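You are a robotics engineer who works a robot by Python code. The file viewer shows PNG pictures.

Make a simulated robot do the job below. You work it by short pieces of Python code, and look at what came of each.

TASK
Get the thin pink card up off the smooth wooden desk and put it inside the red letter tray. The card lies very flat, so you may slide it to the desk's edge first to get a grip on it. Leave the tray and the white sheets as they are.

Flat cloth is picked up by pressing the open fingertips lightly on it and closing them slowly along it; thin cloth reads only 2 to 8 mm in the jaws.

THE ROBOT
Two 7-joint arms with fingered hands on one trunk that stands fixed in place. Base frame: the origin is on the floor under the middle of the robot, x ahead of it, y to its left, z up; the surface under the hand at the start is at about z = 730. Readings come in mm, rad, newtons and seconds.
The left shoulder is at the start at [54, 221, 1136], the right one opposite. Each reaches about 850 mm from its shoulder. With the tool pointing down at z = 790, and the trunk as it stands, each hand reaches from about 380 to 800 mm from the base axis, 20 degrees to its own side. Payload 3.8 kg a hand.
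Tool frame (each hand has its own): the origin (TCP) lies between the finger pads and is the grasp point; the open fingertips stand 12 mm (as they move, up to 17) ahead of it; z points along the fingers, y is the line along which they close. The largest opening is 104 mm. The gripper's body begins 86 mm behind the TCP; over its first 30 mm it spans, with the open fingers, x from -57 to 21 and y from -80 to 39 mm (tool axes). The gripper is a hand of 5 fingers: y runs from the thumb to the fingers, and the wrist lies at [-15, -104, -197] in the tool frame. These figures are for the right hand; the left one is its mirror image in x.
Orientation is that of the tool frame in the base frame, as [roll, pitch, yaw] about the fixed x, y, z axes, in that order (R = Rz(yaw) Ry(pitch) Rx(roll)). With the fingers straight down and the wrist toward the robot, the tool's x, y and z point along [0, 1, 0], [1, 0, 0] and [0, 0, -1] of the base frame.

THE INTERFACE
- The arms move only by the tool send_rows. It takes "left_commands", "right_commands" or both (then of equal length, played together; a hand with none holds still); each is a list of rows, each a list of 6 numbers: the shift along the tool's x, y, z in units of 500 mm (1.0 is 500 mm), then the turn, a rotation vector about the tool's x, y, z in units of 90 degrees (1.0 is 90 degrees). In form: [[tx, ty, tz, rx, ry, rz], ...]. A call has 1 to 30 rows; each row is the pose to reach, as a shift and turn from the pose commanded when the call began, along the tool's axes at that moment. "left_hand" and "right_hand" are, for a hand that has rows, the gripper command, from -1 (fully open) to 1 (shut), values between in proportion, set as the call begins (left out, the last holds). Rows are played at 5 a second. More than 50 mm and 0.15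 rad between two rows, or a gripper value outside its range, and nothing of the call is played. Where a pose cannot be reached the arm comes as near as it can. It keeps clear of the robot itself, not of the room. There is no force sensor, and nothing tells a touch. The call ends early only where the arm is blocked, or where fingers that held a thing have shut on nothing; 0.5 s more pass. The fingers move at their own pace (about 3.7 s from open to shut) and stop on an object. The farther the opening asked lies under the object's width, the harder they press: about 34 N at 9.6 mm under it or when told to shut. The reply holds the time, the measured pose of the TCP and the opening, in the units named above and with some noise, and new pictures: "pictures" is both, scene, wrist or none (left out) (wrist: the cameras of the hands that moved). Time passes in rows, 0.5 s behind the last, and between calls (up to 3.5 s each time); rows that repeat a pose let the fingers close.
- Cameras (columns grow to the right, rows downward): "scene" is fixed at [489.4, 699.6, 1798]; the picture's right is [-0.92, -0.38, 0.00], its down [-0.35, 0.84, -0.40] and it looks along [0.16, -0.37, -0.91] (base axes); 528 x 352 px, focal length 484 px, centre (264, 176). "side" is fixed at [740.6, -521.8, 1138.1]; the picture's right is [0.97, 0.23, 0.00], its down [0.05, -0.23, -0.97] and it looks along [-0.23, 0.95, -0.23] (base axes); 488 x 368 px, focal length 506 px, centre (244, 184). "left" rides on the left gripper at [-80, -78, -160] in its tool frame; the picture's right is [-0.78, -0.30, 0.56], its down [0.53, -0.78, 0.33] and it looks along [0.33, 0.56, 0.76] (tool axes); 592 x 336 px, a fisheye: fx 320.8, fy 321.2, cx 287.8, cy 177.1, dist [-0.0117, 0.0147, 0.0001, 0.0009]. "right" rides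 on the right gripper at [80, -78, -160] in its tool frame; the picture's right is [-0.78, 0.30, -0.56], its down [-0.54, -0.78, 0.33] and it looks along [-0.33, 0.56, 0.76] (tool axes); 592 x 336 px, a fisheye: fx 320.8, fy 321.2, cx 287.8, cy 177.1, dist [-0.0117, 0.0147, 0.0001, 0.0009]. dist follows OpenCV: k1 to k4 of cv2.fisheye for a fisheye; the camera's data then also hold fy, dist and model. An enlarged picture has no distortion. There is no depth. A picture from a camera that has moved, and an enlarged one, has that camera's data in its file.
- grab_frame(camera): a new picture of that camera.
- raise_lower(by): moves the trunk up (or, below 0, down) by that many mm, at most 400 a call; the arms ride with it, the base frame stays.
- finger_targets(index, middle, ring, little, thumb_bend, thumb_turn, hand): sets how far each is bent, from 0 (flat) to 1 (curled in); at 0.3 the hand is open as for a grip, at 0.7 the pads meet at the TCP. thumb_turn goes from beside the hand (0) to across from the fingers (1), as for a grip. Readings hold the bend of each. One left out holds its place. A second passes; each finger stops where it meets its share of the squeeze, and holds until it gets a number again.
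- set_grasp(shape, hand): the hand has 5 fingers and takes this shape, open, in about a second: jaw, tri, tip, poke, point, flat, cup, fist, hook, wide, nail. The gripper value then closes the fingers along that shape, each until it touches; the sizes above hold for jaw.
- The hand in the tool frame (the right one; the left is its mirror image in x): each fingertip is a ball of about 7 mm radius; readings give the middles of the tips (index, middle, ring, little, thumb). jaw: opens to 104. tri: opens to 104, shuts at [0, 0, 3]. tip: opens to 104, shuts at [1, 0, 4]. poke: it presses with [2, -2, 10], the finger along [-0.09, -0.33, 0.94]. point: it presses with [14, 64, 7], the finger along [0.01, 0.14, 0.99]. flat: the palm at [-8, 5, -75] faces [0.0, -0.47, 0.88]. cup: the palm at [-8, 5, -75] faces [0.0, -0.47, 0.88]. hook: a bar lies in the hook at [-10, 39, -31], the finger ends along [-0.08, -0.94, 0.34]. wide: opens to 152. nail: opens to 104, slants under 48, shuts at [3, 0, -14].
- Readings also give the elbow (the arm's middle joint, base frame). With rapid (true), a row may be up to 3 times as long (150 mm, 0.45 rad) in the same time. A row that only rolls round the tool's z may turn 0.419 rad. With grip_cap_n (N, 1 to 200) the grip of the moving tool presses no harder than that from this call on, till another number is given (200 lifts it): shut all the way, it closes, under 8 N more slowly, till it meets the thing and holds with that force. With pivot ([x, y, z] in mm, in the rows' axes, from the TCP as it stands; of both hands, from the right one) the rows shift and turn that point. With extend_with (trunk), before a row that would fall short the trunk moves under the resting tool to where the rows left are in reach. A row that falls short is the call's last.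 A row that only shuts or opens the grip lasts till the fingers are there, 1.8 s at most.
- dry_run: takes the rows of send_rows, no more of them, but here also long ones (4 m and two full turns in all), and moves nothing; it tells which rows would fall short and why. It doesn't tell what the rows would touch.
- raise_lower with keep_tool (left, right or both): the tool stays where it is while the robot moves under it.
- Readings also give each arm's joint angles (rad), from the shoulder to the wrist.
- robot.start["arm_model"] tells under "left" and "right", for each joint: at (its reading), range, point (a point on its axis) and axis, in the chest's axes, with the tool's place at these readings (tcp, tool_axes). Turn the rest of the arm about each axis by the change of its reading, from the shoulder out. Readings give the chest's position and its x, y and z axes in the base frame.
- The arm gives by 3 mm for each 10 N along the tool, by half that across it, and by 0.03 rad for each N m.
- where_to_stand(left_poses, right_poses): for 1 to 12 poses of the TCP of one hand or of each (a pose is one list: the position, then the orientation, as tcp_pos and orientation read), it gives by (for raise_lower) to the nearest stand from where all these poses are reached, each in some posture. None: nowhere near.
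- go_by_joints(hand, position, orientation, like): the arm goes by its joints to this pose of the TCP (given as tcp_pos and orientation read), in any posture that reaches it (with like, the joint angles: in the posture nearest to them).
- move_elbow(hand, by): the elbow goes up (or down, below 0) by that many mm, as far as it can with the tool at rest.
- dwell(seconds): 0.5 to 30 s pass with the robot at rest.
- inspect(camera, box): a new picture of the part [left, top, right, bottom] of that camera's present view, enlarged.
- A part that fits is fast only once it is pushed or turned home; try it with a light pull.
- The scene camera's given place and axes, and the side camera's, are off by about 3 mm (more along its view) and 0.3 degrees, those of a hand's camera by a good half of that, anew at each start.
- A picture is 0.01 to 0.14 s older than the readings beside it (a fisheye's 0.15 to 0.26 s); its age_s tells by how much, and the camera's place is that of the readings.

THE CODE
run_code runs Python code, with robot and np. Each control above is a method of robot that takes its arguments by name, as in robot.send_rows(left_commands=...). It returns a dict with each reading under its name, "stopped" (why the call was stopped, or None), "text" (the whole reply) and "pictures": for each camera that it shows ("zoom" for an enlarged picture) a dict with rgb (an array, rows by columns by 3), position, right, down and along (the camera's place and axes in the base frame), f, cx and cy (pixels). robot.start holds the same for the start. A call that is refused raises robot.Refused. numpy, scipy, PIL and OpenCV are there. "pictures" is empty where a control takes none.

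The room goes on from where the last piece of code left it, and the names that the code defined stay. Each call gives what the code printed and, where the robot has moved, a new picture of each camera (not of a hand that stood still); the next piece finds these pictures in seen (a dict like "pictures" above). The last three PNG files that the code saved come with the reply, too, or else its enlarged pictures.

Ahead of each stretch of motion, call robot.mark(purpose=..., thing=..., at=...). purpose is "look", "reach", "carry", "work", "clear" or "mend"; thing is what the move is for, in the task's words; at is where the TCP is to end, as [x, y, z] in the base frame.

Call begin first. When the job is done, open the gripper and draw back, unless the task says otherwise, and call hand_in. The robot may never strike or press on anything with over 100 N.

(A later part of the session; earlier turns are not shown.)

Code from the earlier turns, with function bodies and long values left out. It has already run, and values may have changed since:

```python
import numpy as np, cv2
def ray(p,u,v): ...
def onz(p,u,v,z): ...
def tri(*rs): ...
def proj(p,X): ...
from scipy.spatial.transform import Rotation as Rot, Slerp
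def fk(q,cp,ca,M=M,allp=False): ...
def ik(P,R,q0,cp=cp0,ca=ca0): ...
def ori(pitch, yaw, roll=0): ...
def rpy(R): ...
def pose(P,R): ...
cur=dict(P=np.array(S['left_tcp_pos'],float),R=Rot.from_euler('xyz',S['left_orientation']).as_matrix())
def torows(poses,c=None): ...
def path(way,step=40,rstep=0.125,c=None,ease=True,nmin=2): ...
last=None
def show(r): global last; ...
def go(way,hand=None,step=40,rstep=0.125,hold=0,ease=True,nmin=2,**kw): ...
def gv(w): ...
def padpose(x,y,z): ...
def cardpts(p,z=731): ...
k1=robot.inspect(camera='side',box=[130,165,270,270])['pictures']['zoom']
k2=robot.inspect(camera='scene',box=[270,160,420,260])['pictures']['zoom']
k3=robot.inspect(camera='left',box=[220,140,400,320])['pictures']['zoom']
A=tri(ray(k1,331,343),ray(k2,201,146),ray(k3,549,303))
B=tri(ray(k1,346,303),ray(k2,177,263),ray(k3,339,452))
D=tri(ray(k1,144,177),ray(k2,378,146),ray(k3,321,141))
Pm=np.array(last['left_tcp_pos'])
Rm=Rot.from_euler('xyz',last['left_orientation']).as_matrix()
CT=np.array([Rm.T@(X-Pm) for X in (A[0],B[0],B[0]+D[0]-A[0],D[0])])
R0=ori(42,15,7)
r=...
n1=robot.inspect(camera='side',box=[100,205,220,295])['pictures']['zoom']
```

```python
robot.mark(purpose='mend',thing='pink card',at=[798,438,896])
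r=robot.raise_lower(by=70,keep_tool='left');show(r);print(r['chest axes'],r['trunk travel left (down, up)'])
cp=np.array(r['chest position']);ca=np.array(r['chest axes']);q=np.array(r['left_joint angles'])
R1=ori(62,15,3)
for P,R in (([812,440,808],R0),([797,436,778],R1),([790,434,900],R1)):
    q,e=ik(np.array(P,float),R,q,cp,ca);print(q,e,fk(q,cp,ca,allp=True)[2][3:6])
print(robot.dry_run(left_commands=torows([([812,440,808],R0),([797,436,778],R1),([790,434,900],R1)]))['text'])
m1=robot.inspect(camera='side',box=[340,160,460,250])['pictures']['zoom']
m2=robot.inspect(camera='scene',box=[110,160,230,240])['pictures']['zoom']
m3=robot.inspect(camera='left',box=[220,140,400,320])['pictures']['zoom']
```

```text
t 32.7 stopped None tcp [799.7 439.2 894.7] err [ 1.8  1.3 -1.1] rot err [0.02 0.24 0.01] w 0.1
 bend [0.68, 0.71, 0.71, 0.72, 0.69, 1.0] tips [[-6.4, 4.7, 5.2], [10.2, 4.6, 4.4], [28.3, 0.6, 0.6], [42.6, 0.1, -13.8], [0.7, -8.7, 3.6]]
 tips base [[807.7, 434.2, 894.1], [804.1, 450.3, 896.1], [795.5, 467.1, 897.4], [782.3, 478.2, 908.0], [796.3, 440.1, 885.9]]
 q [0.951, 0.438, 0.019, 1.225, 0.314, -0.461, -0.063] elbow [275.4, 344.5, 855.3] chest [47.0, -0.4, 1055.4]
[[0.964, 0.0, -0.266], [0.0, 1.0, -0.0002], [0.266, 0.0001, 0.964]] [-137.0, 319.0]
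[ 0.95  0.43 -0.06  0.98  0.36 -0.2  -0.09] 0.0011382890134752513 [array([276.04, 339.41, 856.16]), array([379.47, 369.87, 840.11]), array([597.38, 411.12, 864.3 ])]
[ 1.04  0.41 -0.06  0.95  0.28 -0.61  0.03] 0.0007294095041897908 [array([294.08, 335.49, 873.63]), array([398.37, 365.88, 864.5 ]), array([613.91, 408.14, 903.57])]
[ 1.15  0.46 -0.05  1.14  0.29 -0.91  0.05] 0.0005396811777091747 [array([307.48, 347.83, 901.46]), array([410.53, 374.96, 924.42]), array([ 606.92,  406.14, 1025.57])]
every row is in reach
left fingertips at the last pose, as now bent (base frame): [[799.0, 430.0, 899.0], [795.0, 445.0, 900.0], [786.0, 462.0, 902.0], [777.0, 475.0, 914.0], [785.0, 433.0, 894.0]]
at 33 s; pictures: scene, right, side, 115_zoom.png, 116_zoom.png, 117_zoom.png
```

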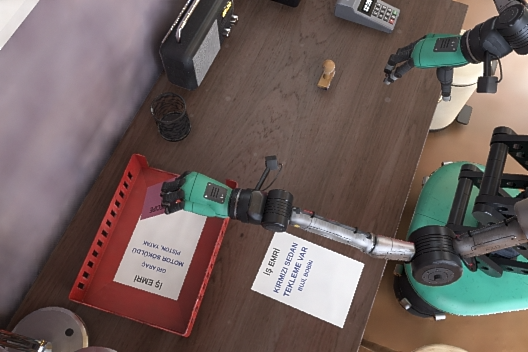

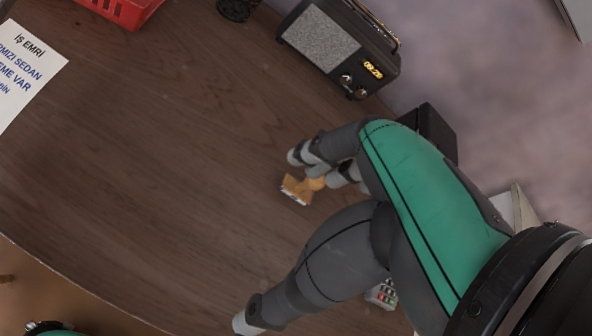

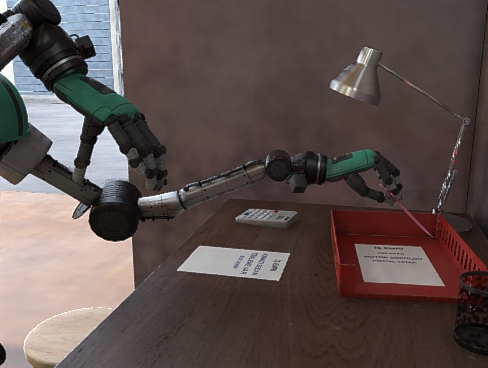

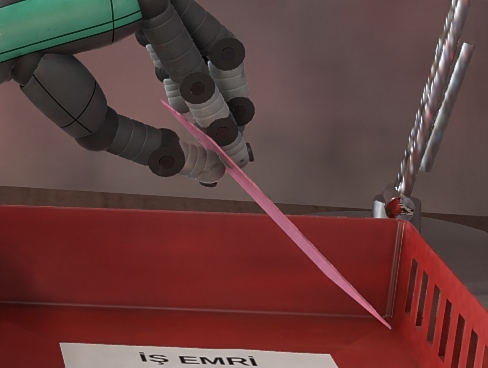

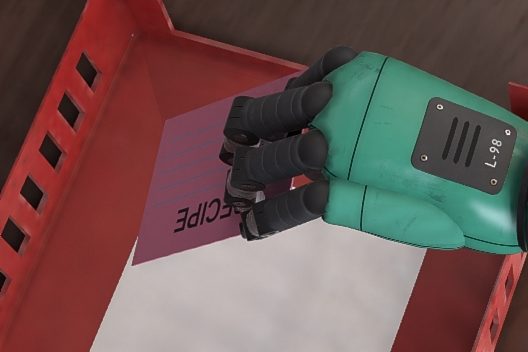

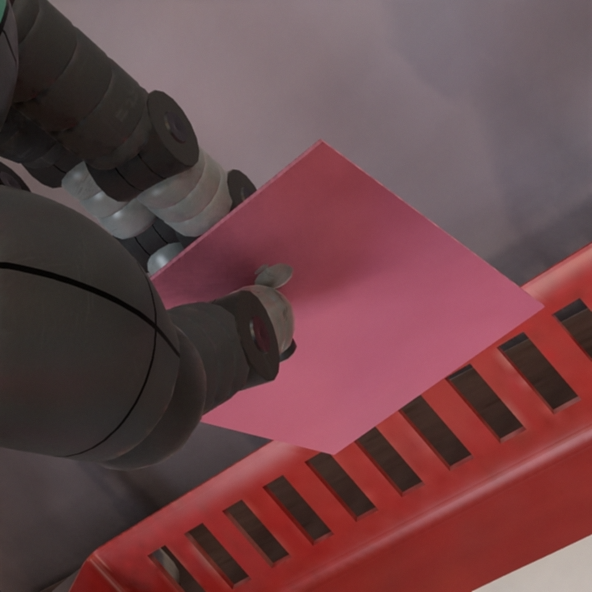

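```python
A=tri(ray(m1,391,329),ray(m2,164,121),ray(m3,544,307));B=tri(ray(m2,132,265),ray(m3,333,455));print(A,B)
robot.mark(purpose='carry',thing='pink card',at=[812,442,810])
r=go([([810,441,845],R0),([812,442,810],R0)],step=18)
o1=robot.inspect(camera='side',box=[300,180,470,308])['pictures']['zoom']
o3=robot.inspect(camera='left',box=[220,140,416,336])['pictures']['zoom']
```

```text
(array([879.89, 424.31, 820.49]), [3.7, 1.1, 3.4]) (array([858.13, 496.64, 824.52]), [0.3, 0.3])
6 rows
t 34.9 stopped None tcp [813.7 442.  812.5] err [1.7 0.  2.5] rot err [-0.09  0.14  0.13] w 0.1
 bend [0.68, 0.71, 0.71, 0.72, 0.69, 1.0] tips [[-6.4, 4.7, 5.2], [10.2, 4.6, 4.4], [28.3, 0.6, 0.6], [42.6, 0.1, -13.8], [0.7, -8.7, 3.6]]
 tips base [[821.7, 437.0, 811.9], [818.1, 453.1, 813.9], [809.5, 469.9, 815.2], [796.3, 481.0, 825.8], [810.3, 442.9, 803.7]]
 q [0.955, 0.428, -0.059, 0.977, 0.38, -0.202, -0.105] elbow [277.4, 339.8, 858.8] chest [46.6, -0.5, 1055.5]
at 35 s; pictures: scene, left, side, 120_zoom.png, 121_zoom.png
```

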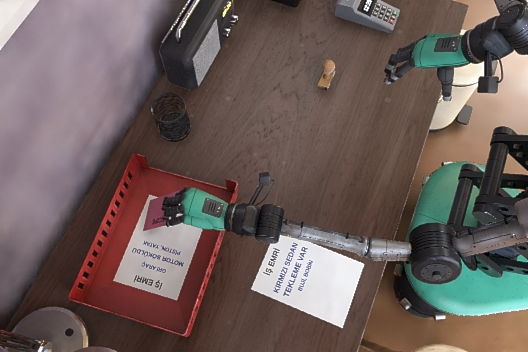

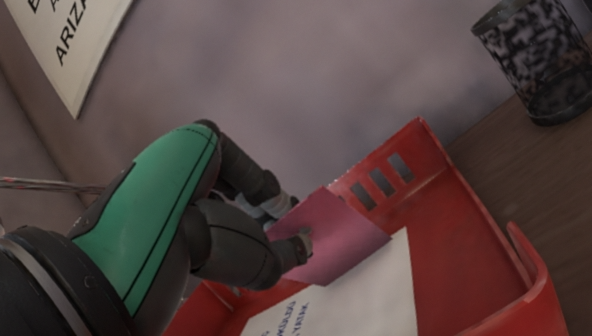

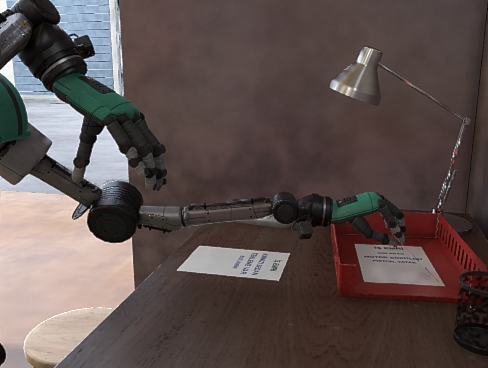

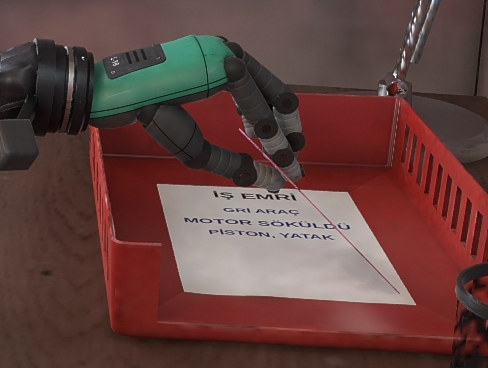

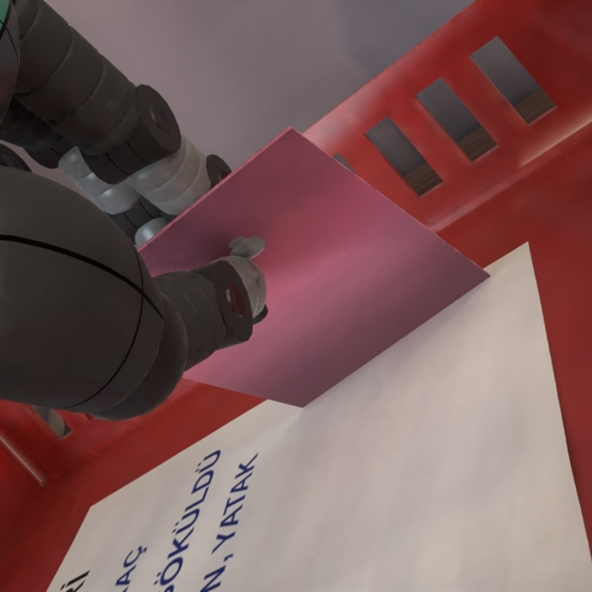

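```python
ps=[]
for s in (0.04,0.08,0.14,0.22,0.32,0.43,0.54,0.65,0.76,0.86,0.94,1.0):
    ps.append((np.array([812-13*s*s,442-3.5*s*s,809-30*s]),ori(42+21*s,15,7-4*s)))
robot.mark(purpose='carry',thing='pink card',at=[799,438.5,779])
r=robot.send_rows(left_commands=torows(ps),left_hand=gv(78));cur['P']=ps[-1][0];cur['R']=ps[-1][1];show(r)
o1=robot.inspect(camera='side',box=[300,180,470,308])['pictures']['zoom']
o3=robot.inspect(camera='left',box=[200,120,416,336])['pictures']['zoom']
```

```text
t 37.6 stopped None tcp [800.7 438.4 781.1] err [ 1.7 -0.1  2.1] rot err [ 0.07  0.07 -0.1 ] w 78.5
 bend [0.4, 0.4, 0.4, 0.4, 0.4, 0.99] tips [[-5.8, 45.7, 3.5], [11.1, 46.1, 3.7], [27.6, 45.6, 0.0], [42.6, 47.6, -14.4], [-0.1, -46.6, 2.4]]
 tips base [[843.4, 441.5, 798.5], [840.2, 458.0, 798.9], [834.6, 473.6, 802.4], [826.8, 486.9, 816.5], [761.1, 430.1, 757.9]]
 q [1.077, 0.382, -0.01, 0.913, 0.267, -0.634, -0.019] elbow [300.2, 329.8, 876.0] chest [46.6, -0.5, 1055.5]
at 38 s; pictures: scene, left, side, 124_zoom.png, 125_zoom.png
```

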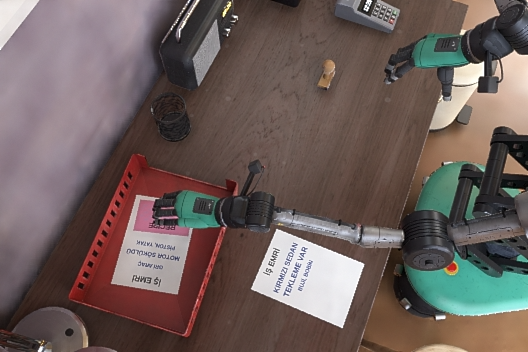

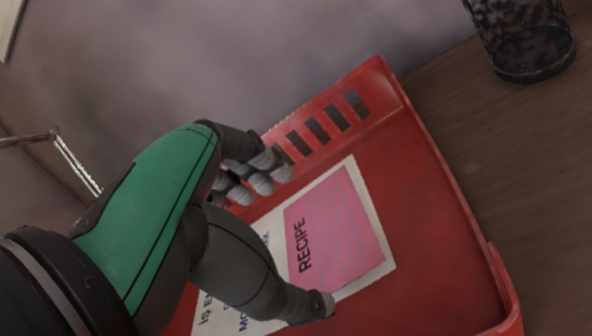

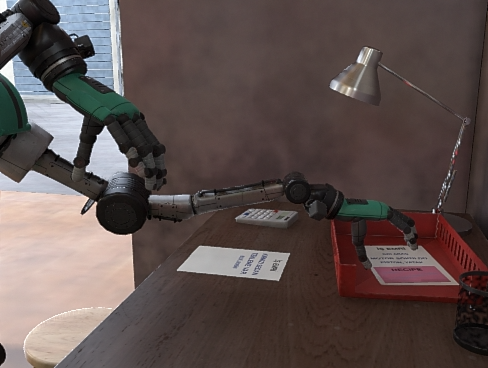

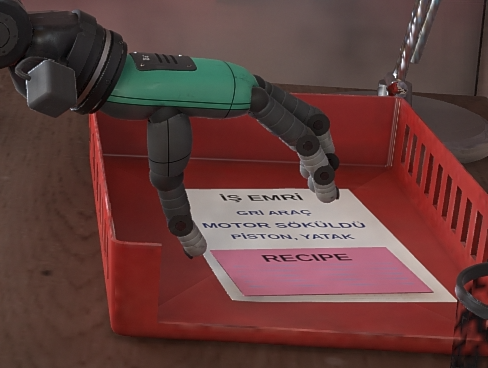

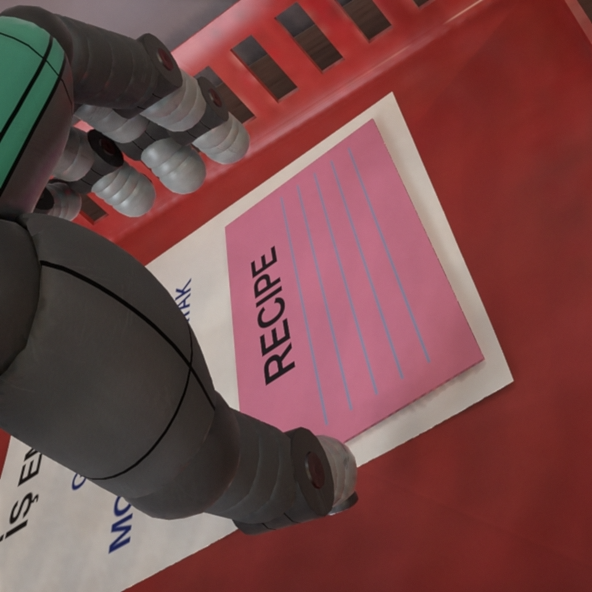

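```python
u1=robot.inspect(camera='scene',box=[30,140,290,345])['pictures']['zoom']
u2=robot.inspect(camera='side',box=[310,180,488,320])['pictures']['zoom']
old=[(415,305),(184,292),(157,184),(347,193)];new=[(456,302),(232,300),(170,189),(356,190)]
for a,b in zip(old,new): print(onz(o1,*a,733.5),onz(o1,*b,733.5))
print(onz(o3,391,92,733.5),onz(o3,513,380,733.5))
print('card',tri(ray(o3,373,119),ray(o1,434,291)),tri(ray(o3,484,359),ray(o1,245,295)),tri(ray(o3,225,227),ray(o1,386,248)))
```

```text
[899.  411.9 733.5] [925.59 423.01 733.5 ]
[753.22 397.25 733.5 ] [783.84 391.89 733.5 ]
[730.14 602.35 733.5 ] [740.45 593.18 733.5 ]
[875.74 616.7  733.5 ] [883.29 625.39 733.5 ]
[933.4 431.1 733.5] [791.67 396.56 733.5 ]
card (array([914.58, 435.83, 736.12]), [1.8, 1.8]) (array([794.16, 400.37, 736.31]), [2.8, 2.8]) (array([892.93, 507.03, 736.05]), [2.5, 2.5])
at 38 s; pictures: 127_zoom.png, 128_zoom.png
```

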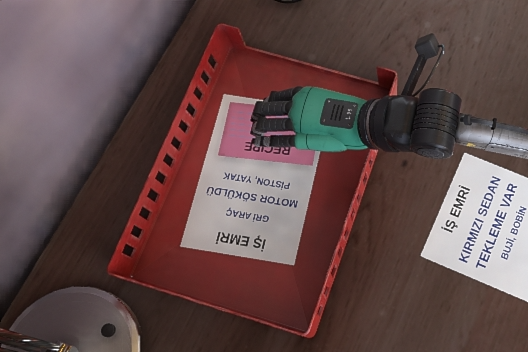

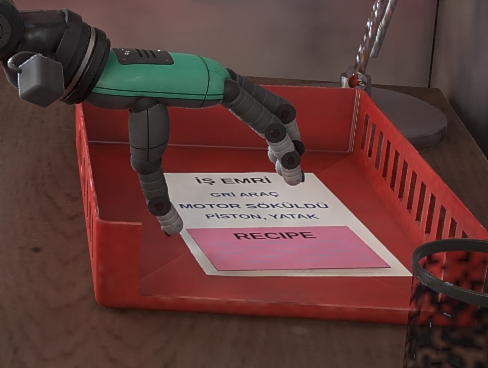

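```python
Re=ori(65,10,0)
way=[([802,439,840],cur['R']),([770,430,900],ori(64,13,2)),([670,400,945],Re)]
q=np.array(last['left_joint angles'])
for P,R in way:
    q,e=ik(np.array(P,float),R,q,cp,ca);el=fk(q,cp,ca,allp=True)[2][3];print(e,el);assert el[2]>840
robot.mark(purpose='clear',thing='pink card',at=[670,400,945])
r=go(way,hand=-1,step=36)
v1=robot.inspect(camera='scene',box=[30,140,290,345])['pictures']['zoom']
v2=robot.inspect(camera='side',box=[310,180,488,320])['pictures']['zoom']
```

```text
0.00025491140570008195 [309.75 334.51 893.99]
0.0006299813069613311 [299.97 346.48 889.35]
0.000996035960566827 [255.46 361.33 851.62]
8 rows
t 39.7 stopped None tcp [671.9 399.8 948.1] err [ 1.9 -0.2  3.1] rot err [-0.19  0.04 -0.09] w 93.9
 bend [0.31, 0.3, 0.3, 0.32, 0.36, 0.97] tips [[-6.2, 58.1, 3.2], [11.2, 57.9, 4.0], [27.5, 59.2, 1.3], [42.2, 56.3, -18.1], [0.3, -58.9, 1.3]]
 tips base [[726.1, 403.2, 969.9], [723.2, 420.3, 969.1], [720.4, 436.4, 972.1], [707.1, 448.9, 988.4], [619.9, 390.8, 921.9]]
 q [0.883, 0.497, 0.126, 1.768, 0.354, -1.339, 0.106] elbow [252.8, 365.3, 854.6] chest [46.6, -0.4, 1055.5]
at 41 s; pictures: scene, left, side, 130_zoom.png, 131_zoom.png
```

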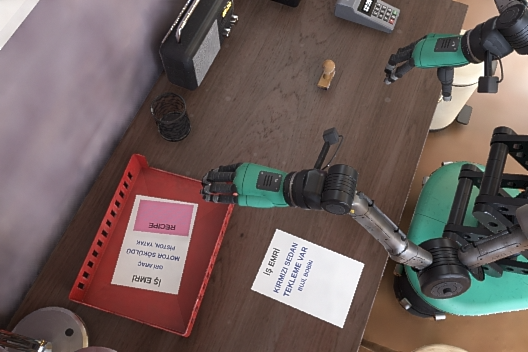

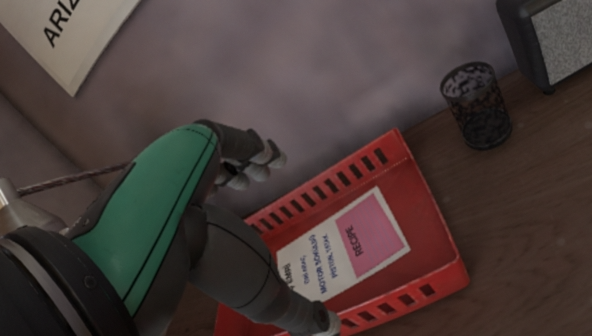

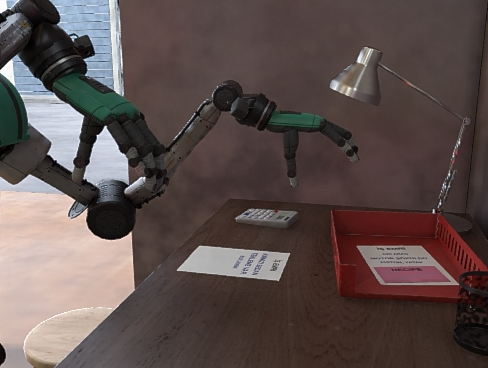

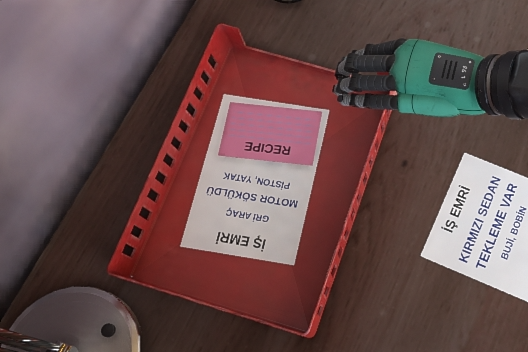

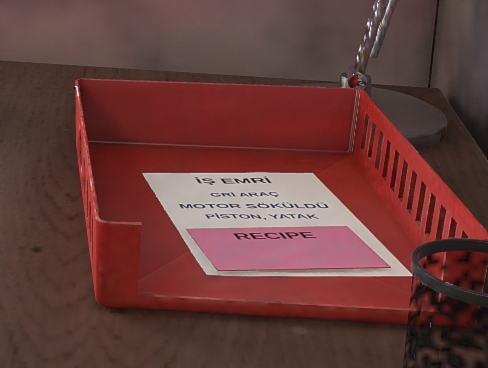

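Request:
hand_in()

```text
Handed in.
```

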